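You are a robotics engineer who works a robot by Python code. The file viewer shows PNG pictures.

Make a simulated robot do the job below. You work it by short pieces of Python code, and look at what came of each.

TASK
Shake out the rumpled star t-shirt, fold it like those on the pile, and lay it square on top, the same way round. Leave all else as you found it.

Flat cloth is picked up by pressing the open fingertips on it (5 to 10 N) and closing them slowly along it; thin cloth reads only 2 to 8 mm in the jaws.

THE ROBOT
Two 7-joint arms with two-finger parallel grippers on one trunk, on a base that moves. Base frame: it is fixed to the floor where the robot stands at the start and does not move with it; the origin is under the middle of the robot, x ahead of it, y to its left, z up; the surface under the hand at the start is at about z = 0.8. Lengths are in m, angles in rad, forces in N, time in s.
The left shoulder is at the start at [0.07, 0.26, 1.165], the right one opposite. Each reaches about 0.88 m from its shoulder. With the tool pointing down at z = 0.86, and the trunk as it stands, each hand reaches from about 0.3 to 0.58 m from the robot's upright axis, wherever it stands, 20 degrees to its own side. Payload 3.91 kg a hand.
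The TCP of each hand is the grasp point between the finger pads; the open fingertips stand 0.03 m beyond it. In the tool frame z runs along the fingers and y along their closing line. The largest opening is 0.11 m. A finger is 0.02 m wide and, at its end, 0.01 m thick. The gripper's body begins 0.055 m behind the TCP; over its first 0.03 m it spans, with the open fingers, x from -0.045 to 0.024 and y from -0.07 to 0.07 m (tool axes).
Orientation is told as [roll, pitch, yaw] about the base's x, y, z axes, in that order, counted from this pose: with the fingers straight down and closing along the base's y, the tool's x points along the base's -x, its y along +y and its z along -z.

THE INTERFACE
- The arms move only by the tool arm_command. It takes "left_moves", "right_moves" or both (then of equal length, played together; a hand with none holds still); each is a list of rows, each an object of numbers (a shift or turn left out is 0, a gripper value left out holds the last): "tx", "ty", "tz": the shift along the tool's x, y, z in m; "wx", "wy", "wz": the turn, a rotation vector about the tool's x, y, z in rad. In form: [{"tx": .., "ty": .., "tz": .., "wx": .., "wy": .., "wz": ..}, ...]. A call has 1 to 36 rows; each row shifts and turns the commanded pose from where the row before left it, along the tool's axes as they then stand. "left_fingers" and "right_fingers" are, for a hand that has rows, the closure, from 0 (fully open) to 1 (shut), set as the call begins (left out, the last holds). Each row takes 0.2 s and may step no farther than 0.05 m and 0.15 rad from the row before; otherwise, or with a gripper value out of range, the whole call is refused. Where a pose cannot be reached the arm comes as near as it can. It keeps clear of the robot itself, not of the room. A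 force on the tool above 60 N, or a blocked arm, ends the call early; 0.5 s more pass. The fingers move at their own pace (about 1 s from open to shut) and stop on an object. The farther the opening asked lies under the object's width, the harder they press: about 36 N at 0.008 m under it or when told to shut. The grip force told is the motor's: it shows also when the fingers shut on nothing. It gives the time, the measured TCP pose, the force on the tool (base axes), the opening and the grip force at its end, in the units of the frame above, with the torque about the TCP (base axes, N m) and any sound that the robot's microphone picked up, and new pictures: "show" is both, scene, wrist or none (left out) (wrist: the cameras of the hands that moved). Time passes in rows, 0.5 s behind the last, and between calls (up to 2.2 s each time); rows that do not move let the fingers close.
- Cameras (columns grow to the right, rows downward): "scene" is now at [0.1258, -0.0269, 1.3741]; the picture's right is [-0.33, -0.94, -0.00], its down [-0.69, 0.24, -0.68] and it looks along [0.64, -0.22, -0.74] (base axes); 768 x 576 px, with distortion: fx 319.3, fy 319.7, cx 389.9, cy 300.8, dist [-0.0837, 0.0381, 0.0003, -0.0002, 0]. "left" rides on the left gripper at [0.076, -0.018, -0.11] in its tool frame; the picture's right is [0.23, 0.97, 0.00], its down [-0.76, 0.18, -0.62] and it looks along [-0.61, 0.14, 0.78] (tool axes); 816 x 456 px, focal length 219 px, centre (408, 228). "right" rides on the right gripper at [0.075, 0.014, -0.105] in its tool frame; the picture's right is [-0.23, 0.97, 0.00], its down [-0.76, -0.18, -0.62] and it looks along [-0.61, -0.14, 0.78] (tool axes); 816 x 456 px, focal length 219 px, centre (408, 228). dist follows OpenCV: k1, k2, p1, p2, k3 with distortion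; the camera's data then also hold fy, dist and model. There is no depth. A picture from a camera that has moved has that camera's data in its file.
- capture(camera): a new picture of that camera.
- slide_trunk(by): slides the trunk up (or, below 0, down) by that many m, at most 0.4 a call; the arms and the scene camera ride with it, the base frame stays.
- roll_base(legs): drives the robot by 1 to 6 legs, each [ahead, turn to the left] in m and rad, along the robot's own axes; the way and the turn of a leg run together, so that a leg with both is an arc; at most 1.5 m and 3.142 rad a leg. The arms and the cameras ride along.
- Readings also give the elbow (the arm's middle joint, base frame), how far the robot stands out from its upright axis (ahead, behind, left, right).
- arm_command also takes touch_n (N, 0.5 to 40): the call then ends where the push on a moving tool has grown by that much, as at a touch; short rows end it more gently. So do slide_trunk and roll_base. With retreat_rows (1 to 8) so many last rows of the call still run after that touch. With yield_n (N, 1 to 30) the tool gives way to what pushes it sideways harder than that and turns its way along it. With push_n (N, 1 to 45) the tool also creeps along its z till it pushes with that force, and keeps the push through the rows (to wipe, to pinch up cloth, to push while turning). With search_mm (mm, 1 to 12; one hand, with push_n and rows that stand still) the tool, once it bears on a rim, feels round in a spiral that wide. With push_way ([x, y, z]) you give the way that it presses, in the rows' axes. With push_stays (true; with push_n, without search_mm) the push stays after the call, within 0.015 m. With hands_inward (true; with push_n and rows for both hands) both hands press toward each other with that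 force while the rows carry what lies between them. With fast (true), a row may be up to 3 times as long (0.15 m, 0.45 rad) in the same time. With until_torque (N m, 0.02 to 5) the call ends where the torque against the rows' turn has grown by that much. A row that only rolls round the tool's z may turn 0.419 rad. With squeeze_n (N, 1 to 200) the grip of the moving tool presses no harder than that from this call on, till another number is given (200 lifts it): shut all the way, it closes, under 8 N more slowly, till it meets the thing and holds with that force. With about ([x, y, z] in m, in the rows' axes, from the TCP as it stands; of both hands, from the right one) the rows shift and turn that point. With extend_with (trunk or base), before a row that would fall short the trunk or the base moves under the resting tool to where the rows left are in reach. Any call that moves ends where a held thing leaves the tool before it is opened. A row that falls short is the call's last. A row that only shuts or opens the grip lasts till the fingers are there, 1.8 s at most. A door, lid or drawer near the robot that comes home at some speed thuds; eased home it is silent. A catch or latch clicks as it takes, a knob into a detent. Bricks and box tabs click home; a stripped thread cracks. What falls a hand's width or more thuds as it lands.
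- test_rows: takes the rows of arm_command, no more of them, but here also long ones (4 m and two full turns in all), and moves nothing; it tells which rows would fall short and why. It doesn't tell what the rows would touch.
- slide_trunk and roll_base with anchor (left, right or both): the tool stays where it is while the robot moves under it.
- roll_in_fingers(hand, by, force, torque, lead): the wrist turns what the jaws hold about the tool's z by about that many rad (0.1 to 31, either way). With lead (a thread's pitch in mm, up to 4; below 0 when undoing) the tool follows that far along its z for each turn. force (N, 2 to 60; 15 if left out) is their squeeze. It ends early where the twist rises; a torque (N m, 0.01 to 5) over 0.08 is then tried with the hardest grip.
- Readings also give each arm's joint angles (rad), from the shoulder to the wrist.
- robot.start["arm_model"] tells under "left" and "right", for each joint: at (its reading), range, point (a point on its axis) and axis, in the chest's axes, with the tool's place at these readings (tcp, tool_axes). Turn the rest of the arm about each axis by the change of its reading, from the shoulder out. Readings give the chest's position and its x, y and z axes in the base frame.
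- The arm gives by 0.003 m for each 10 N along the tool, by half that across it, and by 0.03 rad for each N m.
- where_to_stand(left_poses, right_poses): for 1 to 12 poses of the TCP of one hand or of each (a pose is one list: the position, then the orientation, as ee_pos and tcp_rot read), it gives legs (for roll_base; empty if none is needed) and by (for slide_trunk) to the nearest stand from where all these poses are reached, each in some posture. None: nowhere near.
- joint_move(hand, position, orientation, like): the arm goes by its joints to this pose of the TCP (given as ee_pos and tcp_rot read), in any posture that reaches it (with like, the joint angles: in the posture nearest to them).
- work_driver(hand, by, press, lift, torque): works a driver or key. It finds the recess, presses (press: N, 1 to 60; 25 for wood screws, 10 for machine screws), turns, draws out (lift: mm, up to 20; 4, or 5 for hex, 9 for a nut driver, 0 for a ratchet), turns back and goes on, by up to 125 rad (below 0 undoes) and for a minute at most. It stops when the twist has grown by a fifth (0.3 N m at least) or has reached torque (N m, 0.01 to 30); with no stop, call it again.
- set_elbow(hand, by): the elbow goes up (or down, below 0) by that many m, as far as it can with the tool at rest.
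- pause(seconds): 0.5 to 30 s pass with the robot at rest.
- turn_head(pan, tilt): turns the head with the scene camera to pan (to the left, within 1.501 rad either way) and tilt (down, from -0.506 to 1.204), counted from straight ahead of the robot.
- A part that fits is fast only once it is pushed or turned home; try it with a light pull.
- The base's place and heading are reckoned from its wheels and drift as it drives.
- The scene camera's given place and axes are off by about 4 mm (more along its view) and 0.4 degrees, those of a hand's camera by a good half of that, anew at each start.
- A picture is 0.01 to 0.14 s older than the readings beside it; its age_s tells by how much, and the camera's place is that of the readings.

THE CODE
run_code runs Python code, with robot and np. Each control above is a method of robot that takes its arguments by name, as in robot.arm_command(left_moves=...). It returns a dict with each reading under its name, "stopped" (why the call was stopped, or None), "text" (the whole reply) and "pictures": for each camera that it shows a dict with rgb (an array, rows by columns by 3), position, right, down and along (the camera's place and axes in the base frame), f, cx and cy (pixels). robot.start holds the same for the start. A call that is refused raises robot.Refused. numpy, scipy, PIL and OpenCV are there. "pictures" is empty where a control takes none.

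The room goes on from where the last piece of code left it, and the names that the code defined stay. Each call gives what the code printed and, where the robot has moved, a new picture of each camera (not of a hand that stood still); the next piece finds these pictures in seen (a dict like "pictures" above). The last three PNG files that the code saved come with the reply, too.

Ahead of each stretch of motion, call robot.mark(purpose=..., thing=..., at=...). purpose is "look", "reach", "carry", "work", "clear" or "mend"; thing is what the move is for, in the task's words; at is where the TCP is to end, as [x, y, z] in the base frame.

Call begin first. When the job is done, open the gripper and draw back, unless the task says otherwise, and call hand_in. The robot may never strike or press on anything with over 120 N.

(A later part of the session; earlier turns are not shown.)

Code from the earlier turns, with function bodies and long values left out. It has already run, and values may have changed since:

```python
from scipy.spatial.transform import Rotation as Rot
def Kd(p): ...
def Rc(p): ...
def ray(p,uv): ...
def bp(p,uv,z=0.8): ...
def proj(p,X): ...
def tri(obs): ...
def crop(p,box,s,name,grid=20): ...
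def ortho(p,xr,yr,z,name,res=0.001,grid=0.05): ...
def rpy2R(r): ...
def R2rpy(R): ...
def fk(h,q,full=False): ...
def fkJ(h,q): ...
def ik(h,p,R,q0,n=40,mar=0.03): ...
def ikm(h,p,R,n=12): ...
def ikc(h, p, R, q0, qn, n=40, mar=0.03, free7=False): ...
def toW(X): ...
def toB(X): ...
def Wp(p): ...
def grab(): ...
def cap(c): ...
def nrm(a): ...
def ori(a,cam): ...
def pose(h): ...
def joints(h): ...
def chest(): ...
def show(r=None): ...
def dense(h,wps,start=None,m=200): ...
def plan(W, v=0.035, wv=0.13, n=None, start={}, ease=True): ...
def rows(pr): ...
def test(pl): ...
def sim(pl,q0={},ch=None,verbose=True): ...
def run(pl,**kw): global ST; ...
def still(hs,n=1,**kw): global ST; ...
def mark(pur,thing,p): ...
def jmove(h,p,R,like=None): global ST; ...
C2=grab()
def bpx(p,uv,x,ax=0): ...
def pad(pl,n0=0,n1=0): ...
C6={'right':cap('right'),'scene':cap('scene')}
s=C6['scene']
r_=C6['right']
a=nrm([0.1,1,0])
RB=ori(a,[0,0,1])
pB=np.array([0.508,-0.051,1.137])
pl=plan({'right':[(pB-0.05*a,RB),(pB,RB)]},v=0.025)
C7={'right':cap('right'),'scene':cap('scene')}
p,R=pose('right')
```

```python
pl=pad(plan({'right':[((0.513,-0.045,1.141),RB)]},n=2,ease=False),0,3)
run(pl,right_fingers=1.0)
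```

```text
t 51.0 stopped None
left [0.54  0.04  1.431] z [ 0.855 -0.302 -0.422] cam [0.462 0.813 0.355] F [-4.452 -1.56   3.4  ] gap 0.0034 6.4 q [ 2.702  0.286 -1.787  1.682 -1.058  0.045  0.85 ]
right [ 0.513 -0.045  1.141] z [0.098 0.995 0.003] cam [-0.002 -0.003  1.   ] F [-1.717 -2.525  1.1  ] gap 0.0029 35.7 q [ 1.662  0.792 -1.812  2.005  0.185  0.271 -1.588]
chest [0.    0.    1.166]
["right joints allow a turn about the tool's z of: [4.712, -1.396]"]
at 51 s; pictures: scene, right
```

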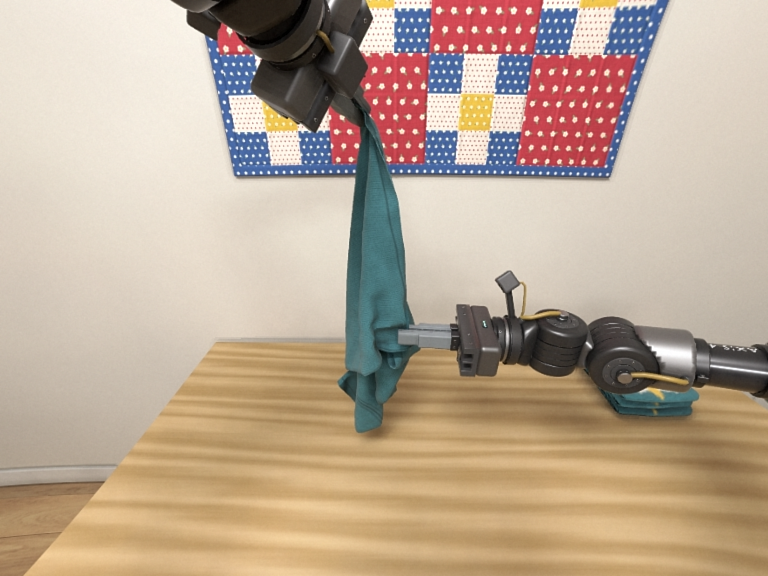

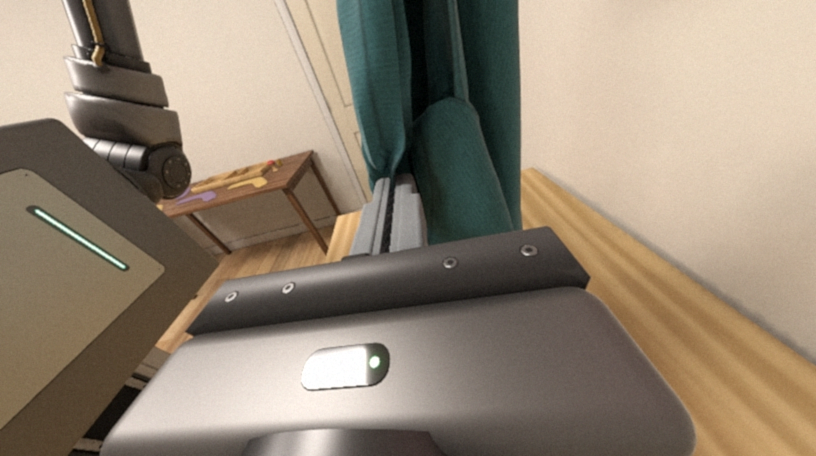

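```python
def hemR(h,pitch,inw):
    # pitch: forward lean of the fingers, inw: inward lean; cloth's hem runs toward the other hand
    sg=1 if h=='left' else -1
    R=ori([0,0,-1],[0,1,0])
    return Rot.from_euler('y',-pitch).as_matrix()@Rot.from_euler('x',-sg*inw).as_matrix()@R
print(hemR('left',0,0.7)[:,2],hemR('right',0.5,0)[:,2])
def gp(g,R,d=0.018): return np.array(g,float)-d*R[:,2]
for x,z in [(0.30,1.26),(0.35,1.26),(0.4,1.33),(0.45,1.33),(0.5,1.1),(0.6,1.0),(0.72,0.83),(0.78,0.83)]:
    out=[]
    for pitch,inw in [(0,0),(0,0.5),(0,0.9),(0,1.2),(-0.5,0.7),(-0.5,1.1),(0.5,0),(0.5,0.5)]:
        es=[]
        for h,sg in [('left',1),('right',-1)]:
            R=hemR(h,pitch,inw);q0=np.array([2.2,0.5,-2.0,2.0,-0.8,0,1.6*sg])
            q,e=ikc(h,gp((x,sg*0.145,z),R)-chest()[0],R,q0,q0,n=50);es.append(e)
        out.append('%5.0f'%(max(es)*1000))
    print(x,z,''.join(out))
crop(C6['right'],(0,130,260,456),3,'a.png');crop(C2['left'],(560,160,816,456),3,'b.png')
```

```text
[ 0.    -0.644 -0.765] [ 0.479  0.    -0.878]
0.3 1.26     0    0    0    0    0    0    0    1
0.35 1.26     0    0    0    0    0    0    0    0
0.4 1.33     0    0    0    0    0    0    0    0
0.45 1.33     1    0    0    0    0    0    0    0
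0.5 1.1     0    0    0    0    0    0    0    0
0.6 1.0     0    0    0    0    0    0    0    0
0.72 0.83    18    0    0   12   51   44    0    0
0.78 0.83    64   34   42   58   93   90    0    0
at 51 s; pictures: a.png, b.png
```

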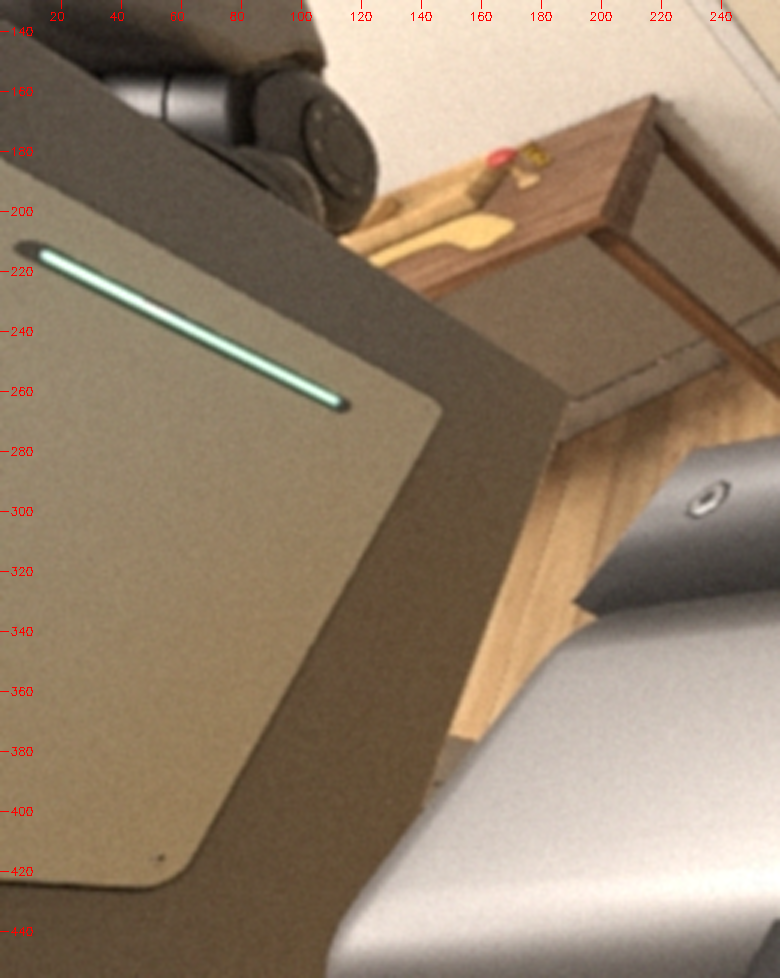

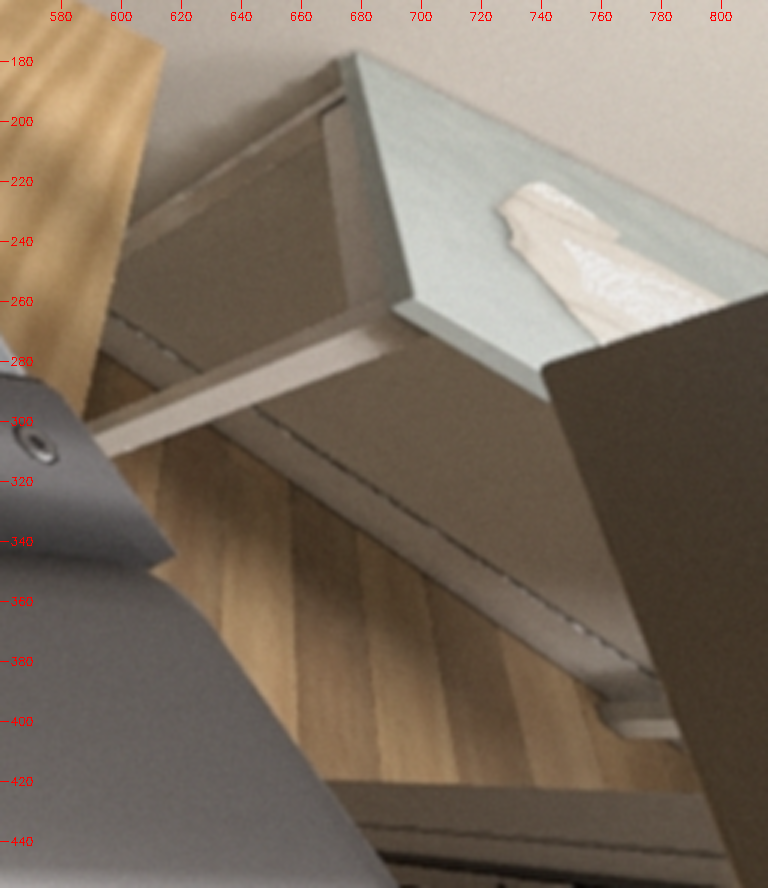

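```python
def hem2(x,z,pitch,inw,hw=0.14,yc=0):
    o={}
    for h,sg in [('left',1),('right',-1)]:
        R=hemR(h,pitch,inw);o[h]=(gp((x,yc+sg*hw,z),R),R)
    return o
def seq(*ws): return {h:[w[h] for w in ws] for h in ws[0]}
pl=plan(seq(hem2(0.46,1.35,0.2,0.6,0.139)),v=0.025,wv=0.1);sim(pl);test(pl)
mark('work','shake out the t-shirt',(0.46,-0.15,1.36))
run(pl,left_fingers=1.0,right_fingers=1.0)
```

```text
left max err 0.0 at 0 end err 0.0 end q [ 2.575  0.607 -1.709  1.611 -1.168  0.93   1.398] max dq 0.08
right max err 0.0 at 2 end err 0.0 end q [ 2.576  0.608 -1.711  1.611 -1.167  0.931 -1.745] max dq 0.12
14 rows: every row is in reach
t 55.1 stopped None
left [0.456 0.149 1.365] z [ 0.166 -0.564 -0.808] cam [ 0.113  0.825 -0.553] F [-3.794 -0.827  1.9  ] gap 0.0034 5.8 q [ 2.553  0.607 -1.66   1.604 -1.218  0.913  1.381]
right [ 0.456 -0.149  1.365] z [ 0.162  0.564 -0.809] cam [-0.113  0.825  0.553] F [-0.311 -1.017  0.   ] gap 0.0029 35.6 q [ 2.731  0.593 -2.005  1.66  -0.831  1.016 -1.599]
chest [-0.     0.     1.165]
["left joints allow a turn about the tool's z of: [4.887, -1.571]", "right joints allow a turn about the tool's z of: [4.712, -1.745]"]
at 55 s; pictures: scene, right, left
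```

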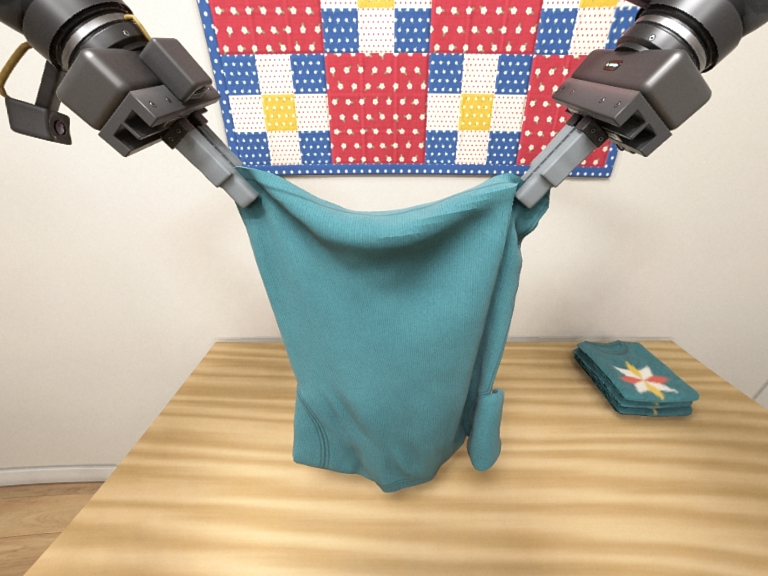

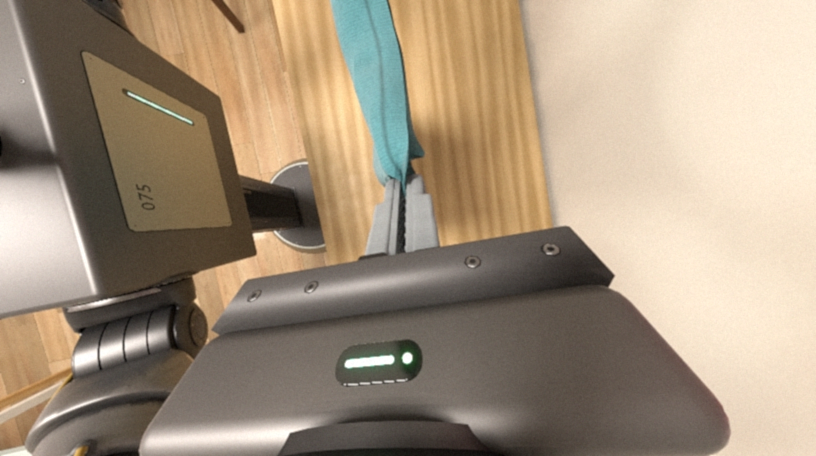

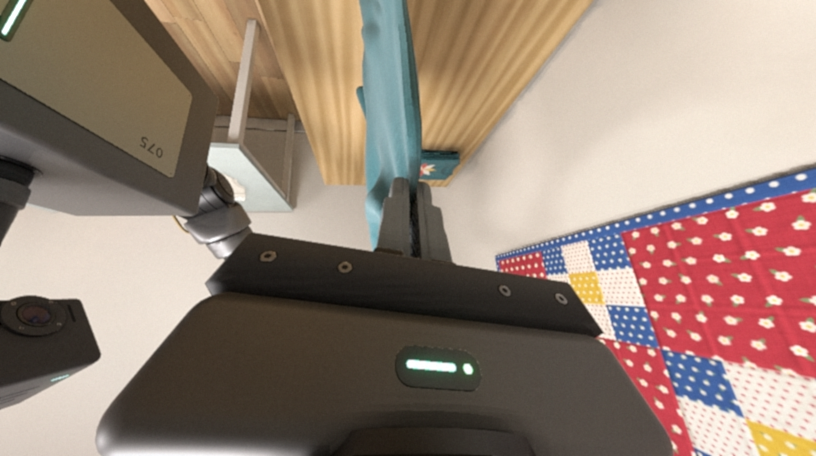

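```python
C8={'right':cap('right'),'scene':cap('scene'),'left':cap('left')}
crop(C8['scene'],(210,140,570,510),3,'a.png',grid=40);crop(C8['scene'],(440,140,580,280),6,'b.png');crop(C8['right'],(310,0,470,220),4,'c.png')
s=C8['scene']
print(bpx(s,[(238,167),(300,195),(385,213),(460,193),(515,173),(293,460),(388,491),(485,470),(297,395),(502,392)],0.465))
```

```text
[[ 0.465  0.146  1.372]
 [ 0.465  0.089  1.345]
 [ 0.465  0.005  1.327]
 [ 0.465 -0.069  1.347]
 [ 0.465 -0.121  1.366]
 [ 0.465  0.159  0.929]
 [ 0.465  0.003  0.841]
 [ 0.465 -0.16   0.901]
 [ 0.465  0.13   1.076]
 [ 0.465 -0.156  1.081]]
at 58 s; pictures: a.png, b.png, c.png
```

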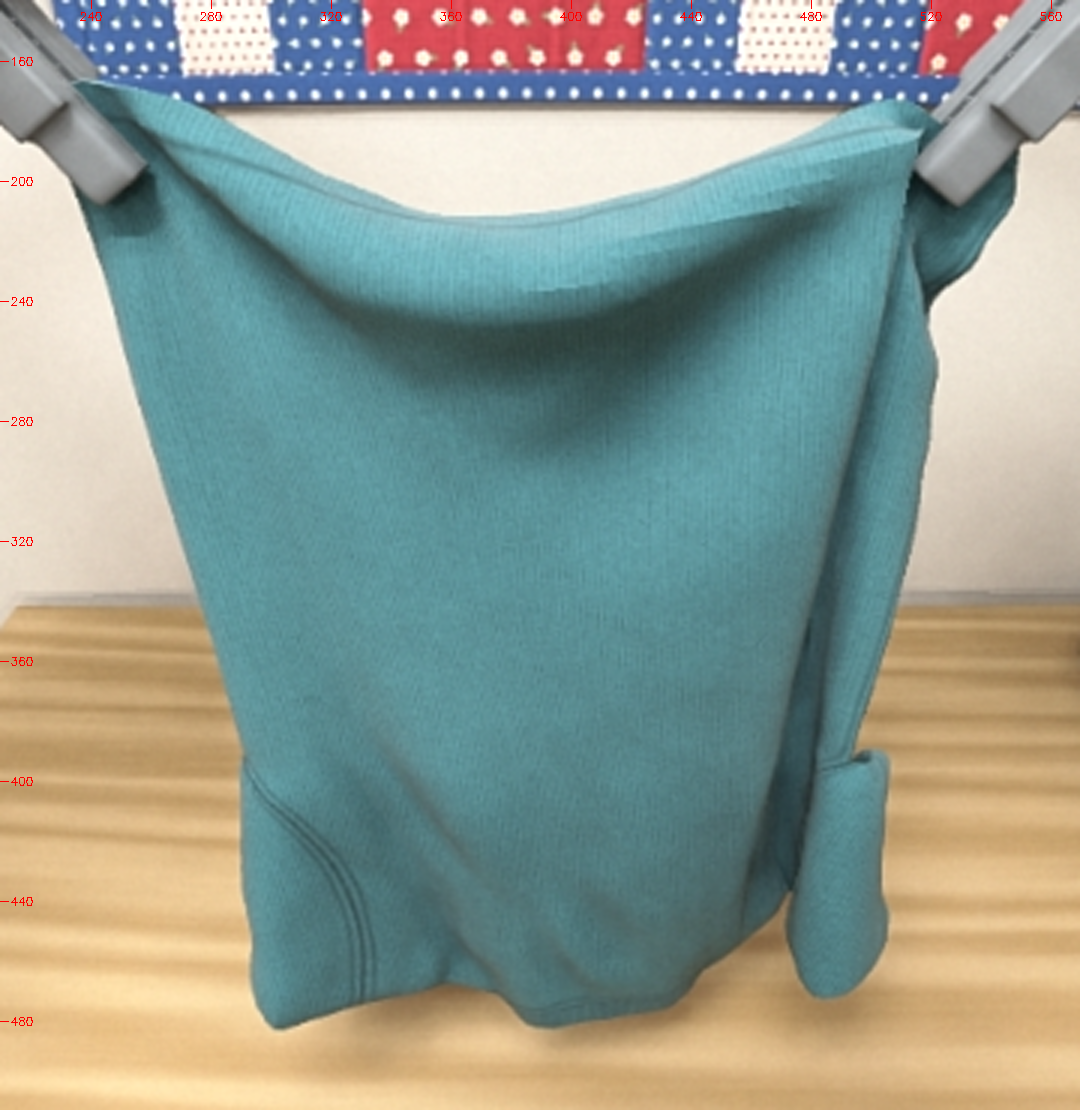

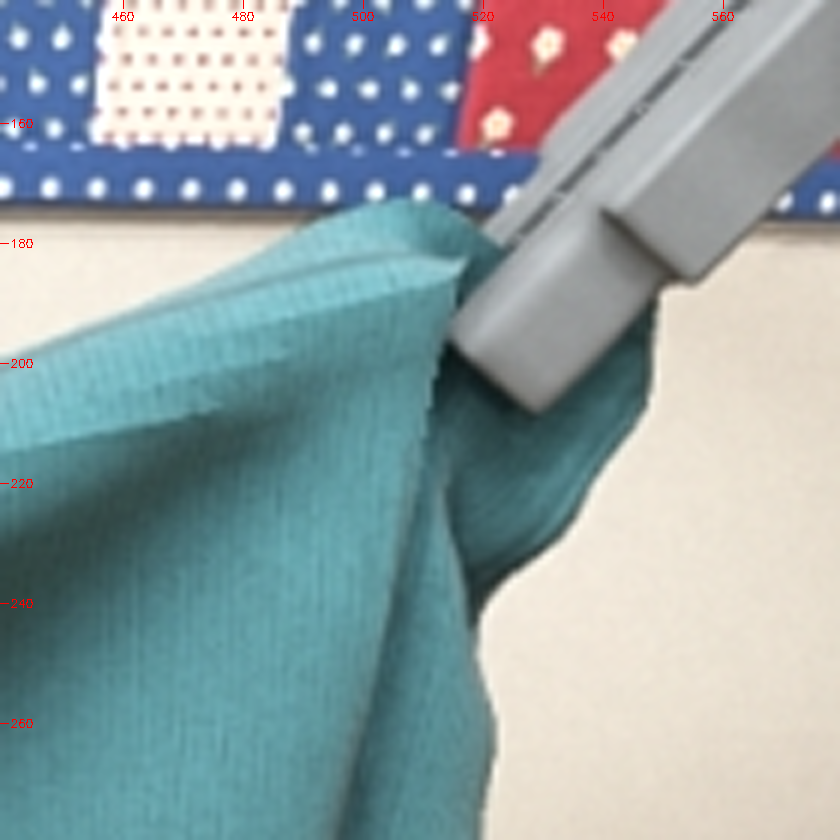

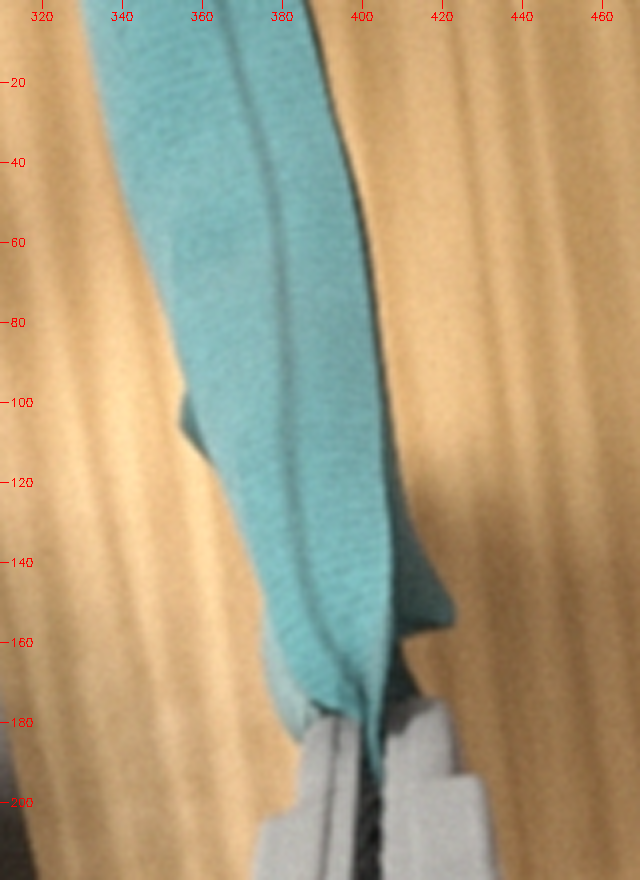

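```python
def cat(*pls):
    return {h:(np.concatenate([pls[0][h][0]]+[p[h][0][1:] for p in pls[1:]]),np.concatenate([pls[0][h][1]]+[p[h][1][1:] for p in pls[1:]])) for h in pls[0]}
def keys(ws,start=None):
    return {h:(np.array([(start or {}).get(h,pose(h))[0]]+[w[h][0] for w in ws]),np.array([(start or {}).get(h,pose(h))[1]]+[w[h][1] for w in ws])) for h in ws[0]}
hw=0.146
mid=hem2(0.48,1.39,0.35,0.6,0.143);up=hem2(0.53,1.45,0.65,0.6,hw);dn=hem2(0.46,1.36,0.35,0.6,hw);en=hem2(0.48,1.38,0.35,0.6,hw)
pl=keys([hem2(0.47,1.365,0.27,0.6,0.141),mid,up,up,dn,dn,up,up,dn,dn,up,up,dn,dn,en,en])
sim(pl)
r=robot.test_rows(**{h+'_moves':rows(v) for h,v in pl.items()});print(r['text'])
if 'every row' in r['text']:
    mark('work','shake out the t-shirt',en['right'][0])
    run(pl,fast=True)
    ST=robot.pause(seconds=1.5)
```

```text
left max err 0.0 at 11 end err 0.0 end q [ 2.617  0.59  -1.725  1.537 -1.184  0.867  1.279] max dq 0.35
right max err 0.0 at 4 end err 0.0 end q [ 2.628  0.592 -1.747  1.541 -1.162  0.876 -1.855] max dq 0.34
every row is in reach
t 63.6 stopped None
left [0.476 0.156 1.393] z [ 0.277 -0.564 -0.778] cam [ 0.191  0.825 -0.531] F [-3.895 -1.091  1.6  ] gap 0.0034 6.4 q [ 2.595  0.588 -1.691  1.527 -1.222  0.857  1.26 ]
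right [ 0.475 -0.156  1.394] z [ 0.286  0.566 -0.773] cam [-0.195  0.825  0.531] F [-0.361 -1.149  0.4  ] gap 0.0029 35.6 q [ 2.724  0.588 -1.936  1.587 -0.948  0.93  -1.754]
chest [0.    0.    1.166]
["left joints allow a turn about the tool's z of: [4.712, -1.745]", "right joints allow a turn about the tool's z of: [4.887, -1.571]"]
at 65 s; pictures: scene, right, left
```

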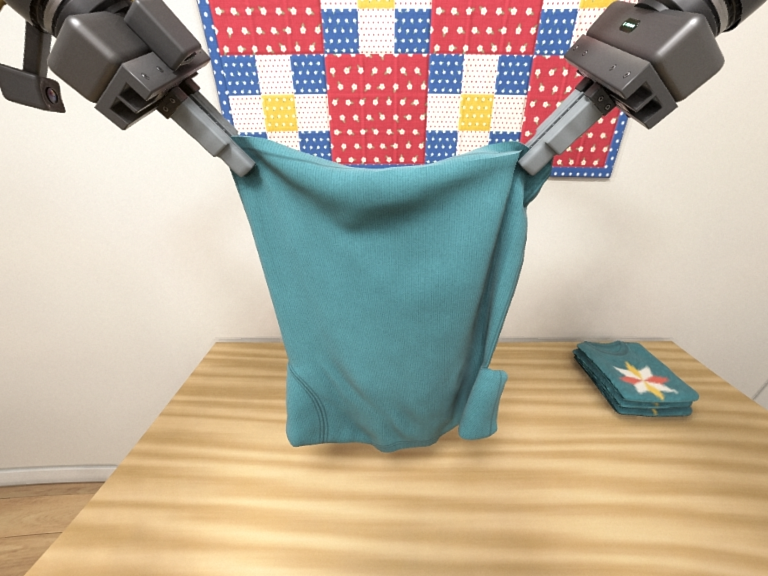

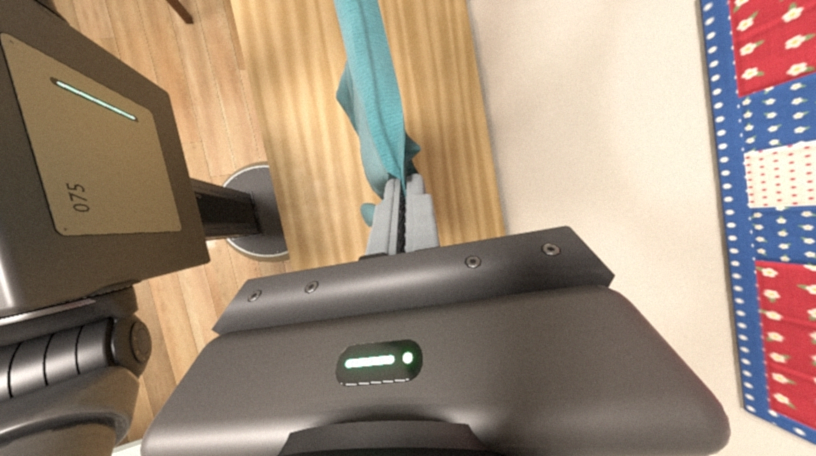

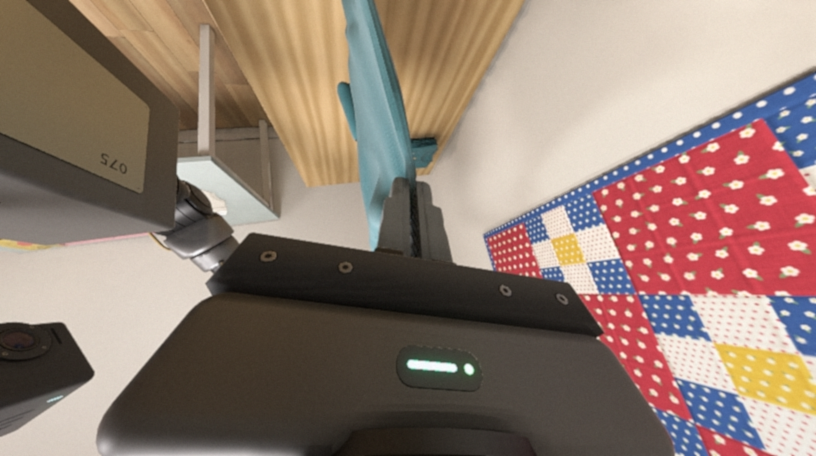

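```python
C9={'right':cap('right'),'scene':cap('scene'),'left':cap('left')}
s=C9['scene']
print(bpx(s,[(234,136),(350,168),(519,145),(293,446),(388,451),(435,445),(470,440),(288,365),(506,372)],0.48))
crop(C9['right'],(0,0,300,330),3,'a.png');crop(C9['right'],(320,60,460,260),5,'b.png');crop(s,(270,330,520,470),4,'c.png')
print('chest low R',tri([(C8['right'],(256,256)),(C9['right'],(209,262))]))
print('chest low L',tri([(C8['right'],(220,97)),(C9['right'],(168,92))]))
print('panel',tri([(C8['right'],(231,224)),(C9['right'],(181,229))]))
for z in [0.88,0.92,0.96]: print(z,bp(C9['right'],[(209,262),(168,92)],z),bp(C8['right'],[(256,256),(220,97)],z))
print(bp(C9['right'],[(250,201),(253,229),(232,167)],0.22))
```

```text
[[ 0.48   0.151  1.4  ]
 [ 0.48   0.04   1.369]
 [ 0.48  -0.126  1.392]
 [ 0.48   0.16   0.945]
 [ 0.48   0.003  0.935]
 [ 0.48  -0.074  0.95 ]
 [ 0.48  -0.13   0.961]
 [ 0.48   0.14   1.118]
 [ 0.48  -0.162  1.105]]
chest low R (array([ 0.14 , -0.173,  1.009]), [array([-0.5, -0.3]), array([0.5, 0.3])])
chest low L (array([0.114, 0.192, 0.961]), [array([-0. , -0.2]), array([0. , 0.2])])
panel (array([ 0.122, -0.101,  1.032]), [array([0.1, 0.2]), array([-0.1, -0.3])])
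0.88 [[ 0.063 -0.177  0.88 ]
 [ 0.066  0.242  0.88 ]] [[ 0.06  -0.181  0.88 ]
 [ 0.063  0.242  0.88 ]]
0.92 [[ 0.086 -0.176  0.92 ]
 [ 0.09   0.217  0.92 ]] [[ 0.085 -0.179  0.92 ]
 [ 0.088  0.217  0.92 ]]
0.96 [[ 0.11  -0.174  0.96 ]
 [ 0.113  0.193  0.96 ]] [[ 0.11  -0.177  0.96 ]
 [ 0.113  0.192  0.96 ]]
[[-0.083  0.072  0.22 ]
 [-0.1   -0.075  0.22 ]
 [-0.128  0.257  0.22 ]]
at 68 s; pictures: a.png, b.png, c.png
```

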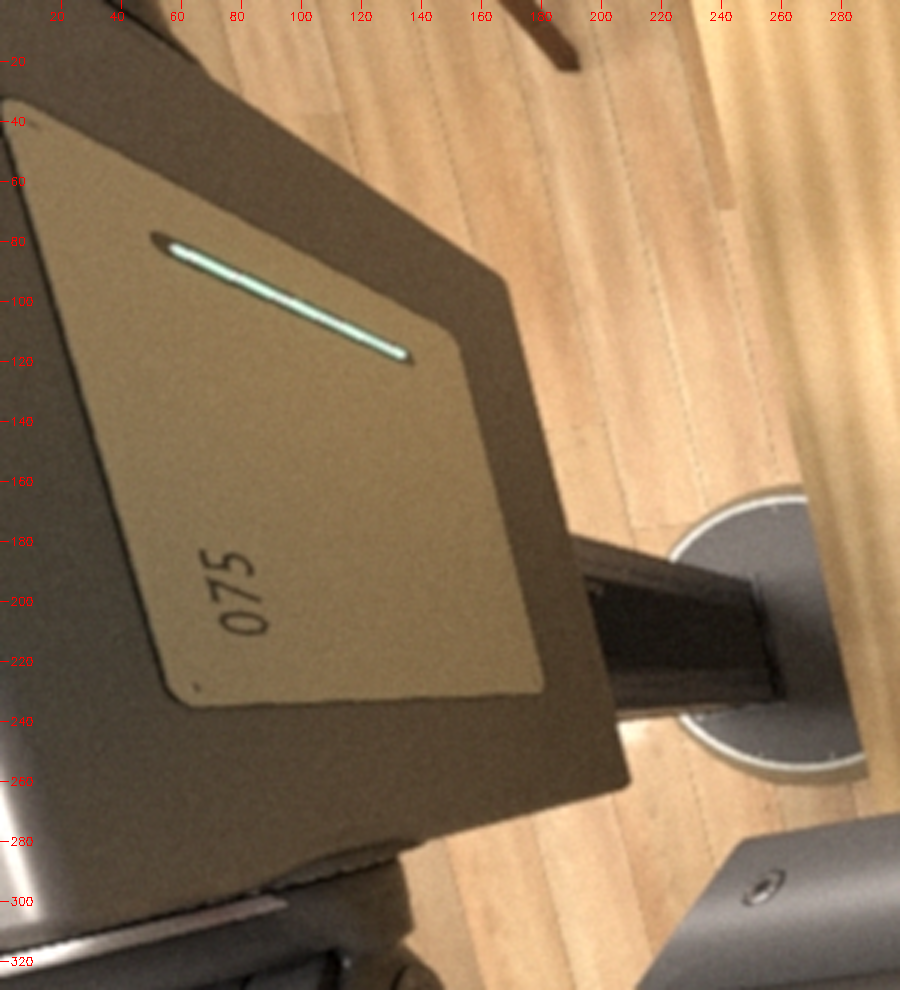

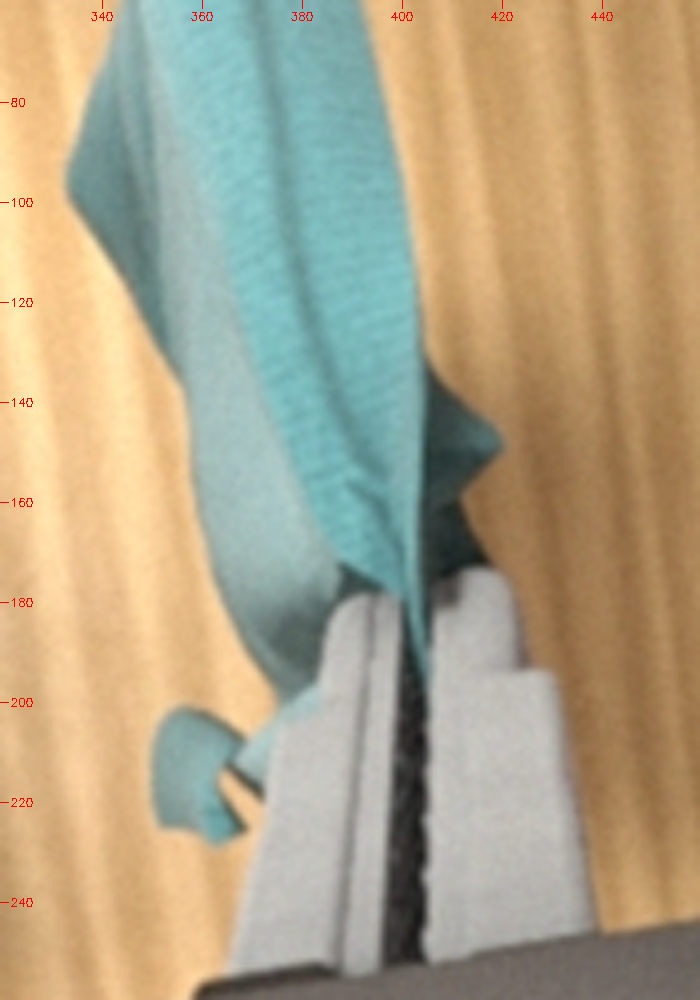

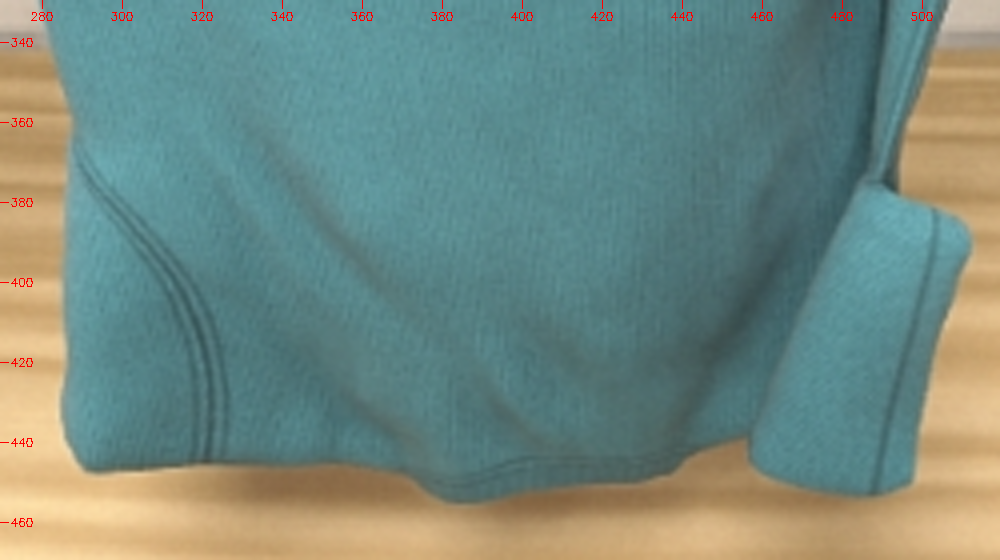

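```python
hw=0.149
pl=plan(seq(hem2(0.38,1.30,0.15,0.6,hw,0.09),hem2(0.345,1.235,0.05,0.55,hw,0.12),hem2(0.34,1.20,0.0,0.5,hw,0.085),hem2(0.345,1.185,0.0,0.5,hw,0.0)),v=0.018,wv=0.1);sim(pl)
r=robot.test_rows(**{h+'_moves':rows(v) for h,v in pl.items()});print(r['text'],len(pl['left'][0]))
if 'every row' in r['text']:
    mark('work','lay the t-shirt out flat',pl['right'][0][-1])
    ST=robot.turn_head(pan=0.0,tilt=0.95)
    run(pl)
```

```text
left max err 0.0 at 2 end err 0.0 end q [ 2.297  0.831 -1.433  2.308 -1.059  0.755  1.94 ] max dq 0.09
right max err 0.0 at 12 end err 0.0 end q [ 2.286  0.833 -1.417  2.308 -1.072  0.756 -1.205] max dq 0.07
every row is in reach 23
t 76.4 stopped None
left [0.345 0.158 1.2  ] z [-0.002 -0.474 -0.88 ] cam [ 0.     0.88  -0.474] F [-3.096 -0.184  2.4  ] gap 0.0034 5.9 q [ 2.391  0.833 -1.566  2.304 -0.974  0.761  1.937]
right [ 0.345 -0.157  1.2  ] z [-0.003  0.477 -0.879] cam [-0.002  0.879  0.477] F [-0.415 -0.296 -0.1  ] gap 0.0029 36.6 q [ 2.485  0.831 -1.709  2.307 -0.874  0.761 -1.204]
chest [0.    0.    1.165]
["left joints allow a turn about the tool's z of: [4.887, -1.047]", "right joints allow a turn about the tool's z of: [4.189, -1.745]"]
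at 76 s; pictures: scene, right, left
```

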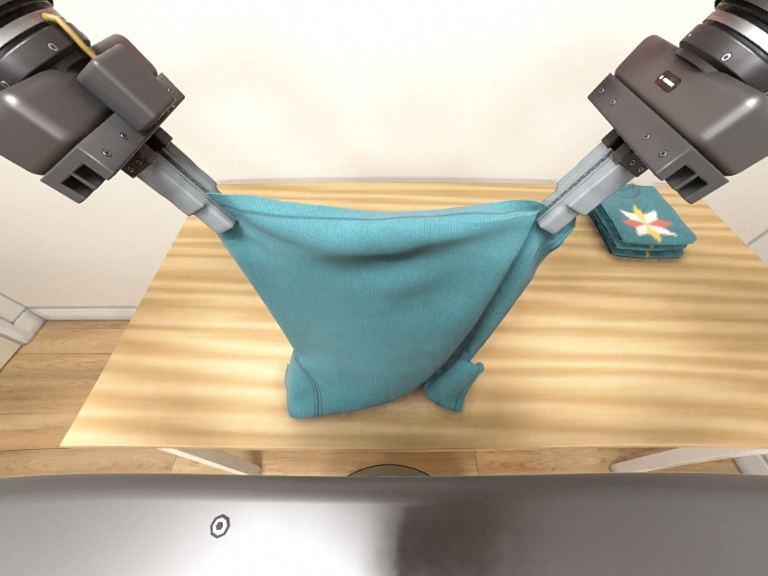

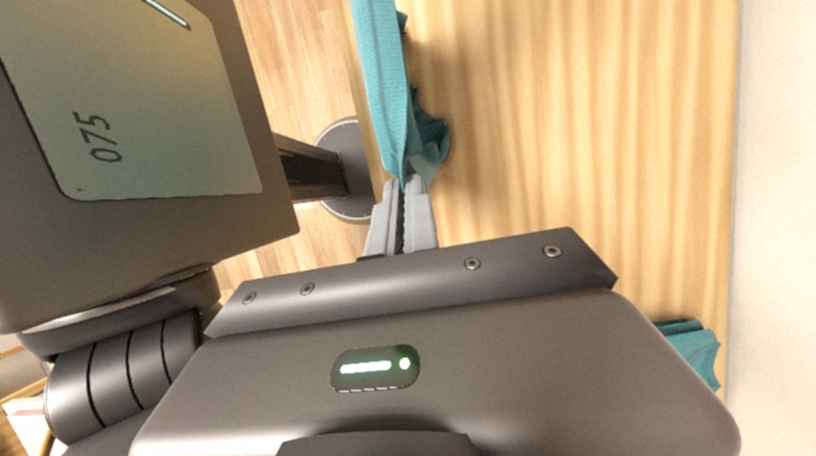

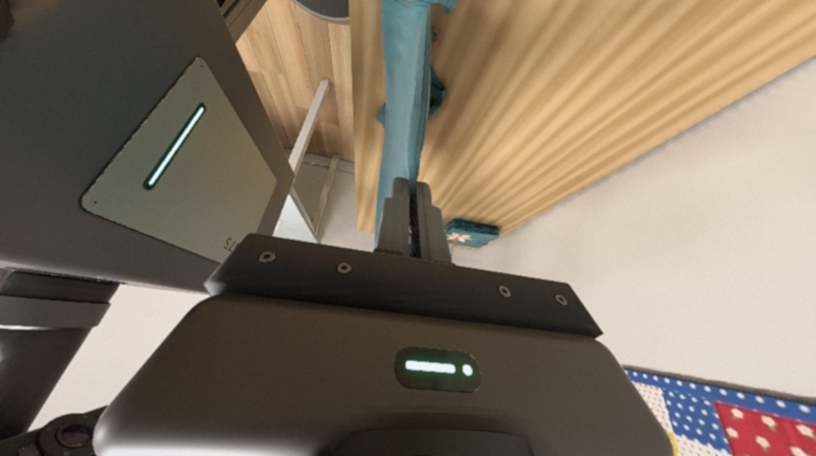

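```python
mark('work','lay the t-shirt out flat',(0.475,-0.157,1.2))
ST=robot.roll_base(legs=[[0.13,0.0]]);show();print(ST['robot x, y, heading'])
C10={'right':cap('right'),'scene':cap('scene'),'left':cap('left')}
crop(C10['scene'],(250,320,520,480),4,'a.png')
```

```text
t 78.1 stopped None
left [0.474 0.158 1.202] z [-0.    -0.476 -0.879] cam [ 0.004  0.879 -0.476] F [-3.552 -0.389  2.6  ] gap 0.0034 6.2 q [ 2.391  0.833 -1.566  2.304 -0.974  0.761  1.936]
right [ 0.473 -0.157  1.201] z [ 0.004  0.477 -0.879] cam [-0.001  0.879  0.477] F [-0.707 -0.866 -0.3  ] gap 0.0029 36.5 q [ 2.485  0.831 -1.707  2.307 -0.874  0.759 -1.203]
chest [0.129 0.001 1.165]
[0.1996, -0.0733, -0.424]
at 78 s; pictures: scene, right, left, a.png
```

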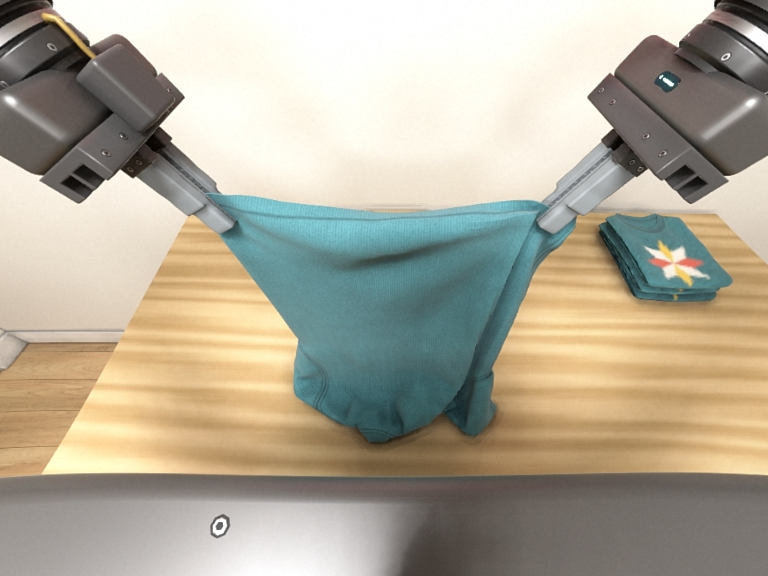

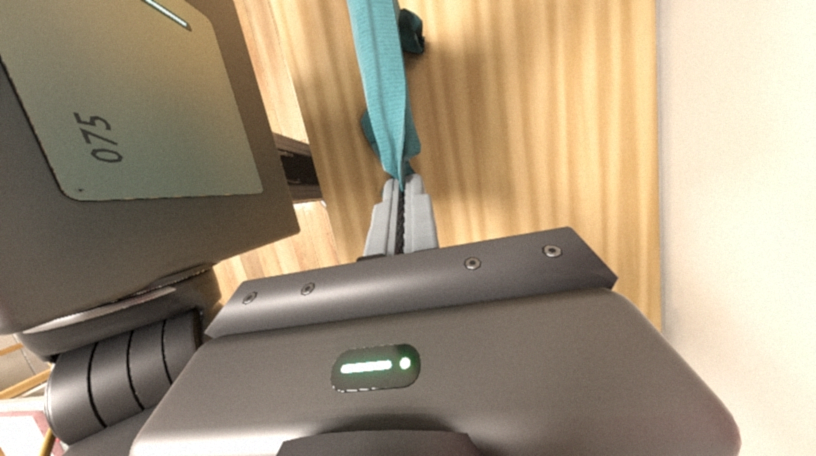

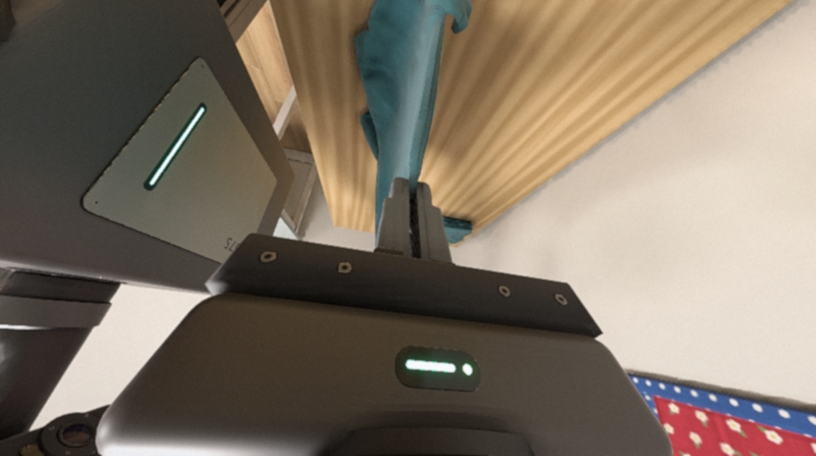

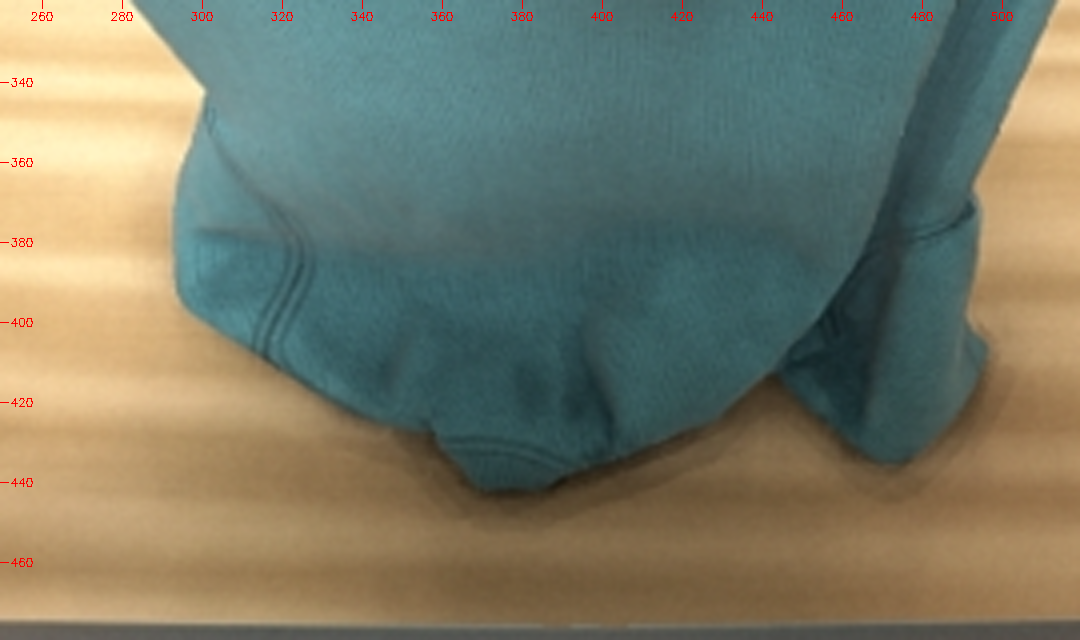

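```python
hw=0.149
pl=plan(seq(hem2(0.59,1.12,0.1,0.5,hw),hem2(0.73,0.985,0.2,0.45,hw),hem2(0.835,0.875,0.3,0.4,hw),hem2(0.875,0.83,0.35,0.35,hw)),v=0.028,wv=0.1);sim(pl)
r=robot.test_rows(**{h+'_moves':rows(v) for h,v in pl.items()});print(r['text'],len(pl['left'][0]))
if 'every row' in r['text']:
    mark('work','lay the t-shirt out flat',pl['right'][0][-1])
    run(pl)
    C11={'scene':cap('scene')}
    ortho(C11['scene'],(0.3,0.97),(-0.35,0.35),0.805,'a.png',res=0.0008)
```

```text
left max err 0.0 at 21 end err 0.0 end q [ 1.469  0.283 -1.708  0.858 -0.903  0.139  0.565] max dq 0.12
right max err 0.0 at 19 end err 0.0 end q [ 1.545  0.278 -1.947  0.92  -0.746  0.25  -2.407] max dq 0.11
every row is in reach 22
t 84.6 stopped None
left [0.871 0.156 0.844] z [ 0.321 -0.343 -0.883] cam [ 0.119  0.939 -0.322] F [-3.662 -0.877  3.1  ] gap 0.0034 6.7 q [ 1.587  0.269 -2.077  0.955 -0.646  0.295  0.833]
right [ 0.87  -0.154  0.844] z [ 0.317  0.347 -0.882] cam [-0.118  0.938  0.327] F [-0.201 -0.529  0.5  ] gap 0.0029 36.0 q [ 1.62   0.255 -2.182  0.976 -0.56   0.333 -2.227]
chest [0.132 0.    1.166]
["left joints allow a turn about the tool's z of: [4.189, -6.283]", "right joints allow a turn about the tool's z of: [6.283, -1.047]"]
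at 85 s; pictures: scene, right, left, a.png
```

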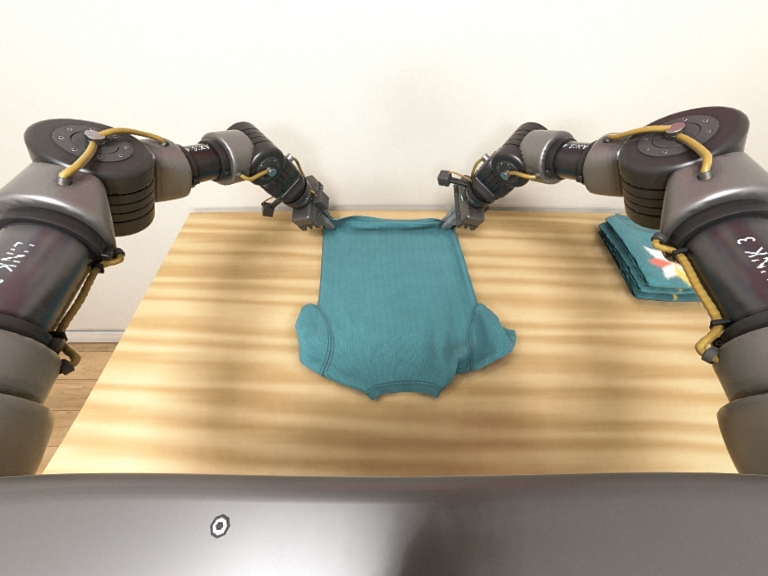

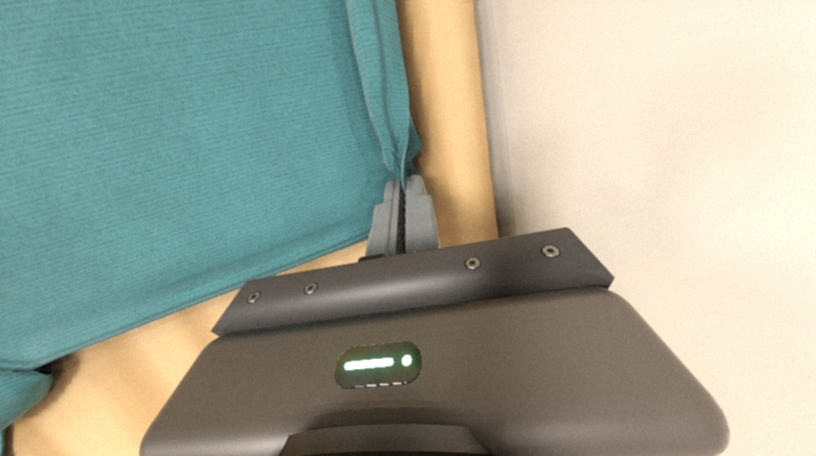

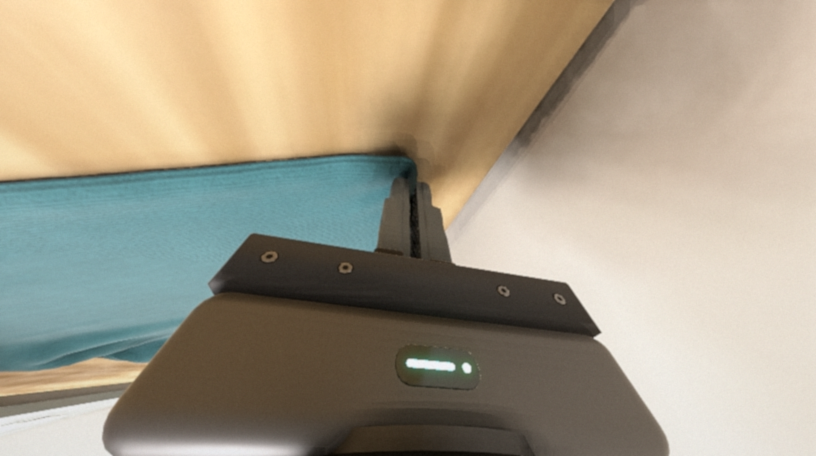

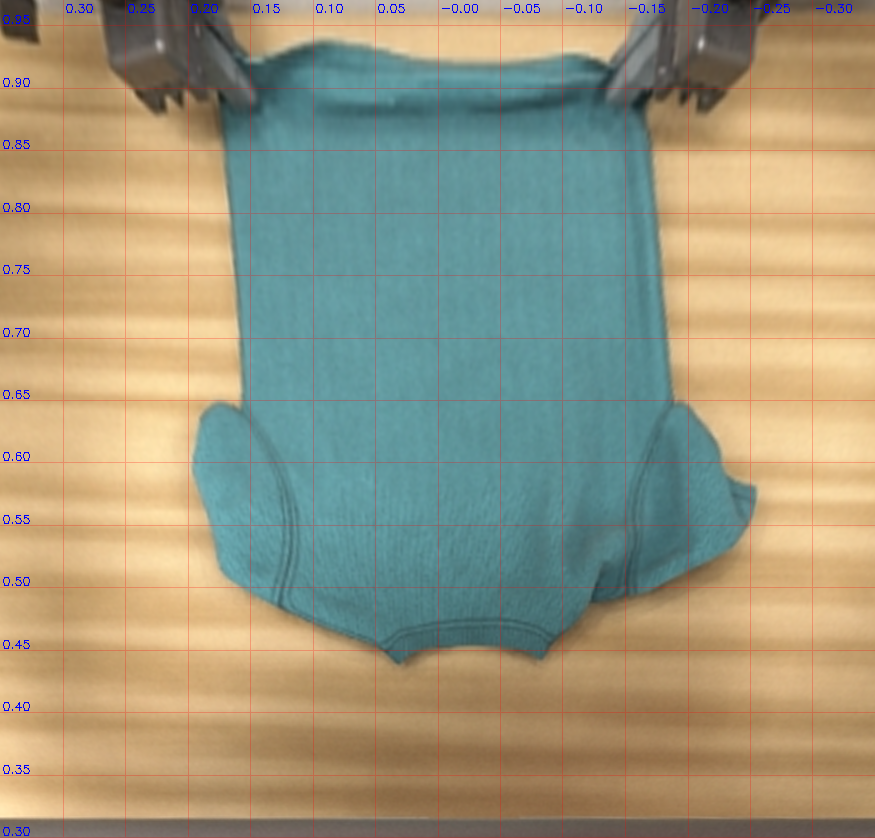

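```python
crop(C10['scene'],(585,200,745,315),7,'a.png');crop(C2['scene'],(565,190,705,290),7,'b.png');crop(C9['scene'],(560,330,710,425),7,'c.png')
```

```text
at 85 s; pictures: a.png, b.png, c.png
```

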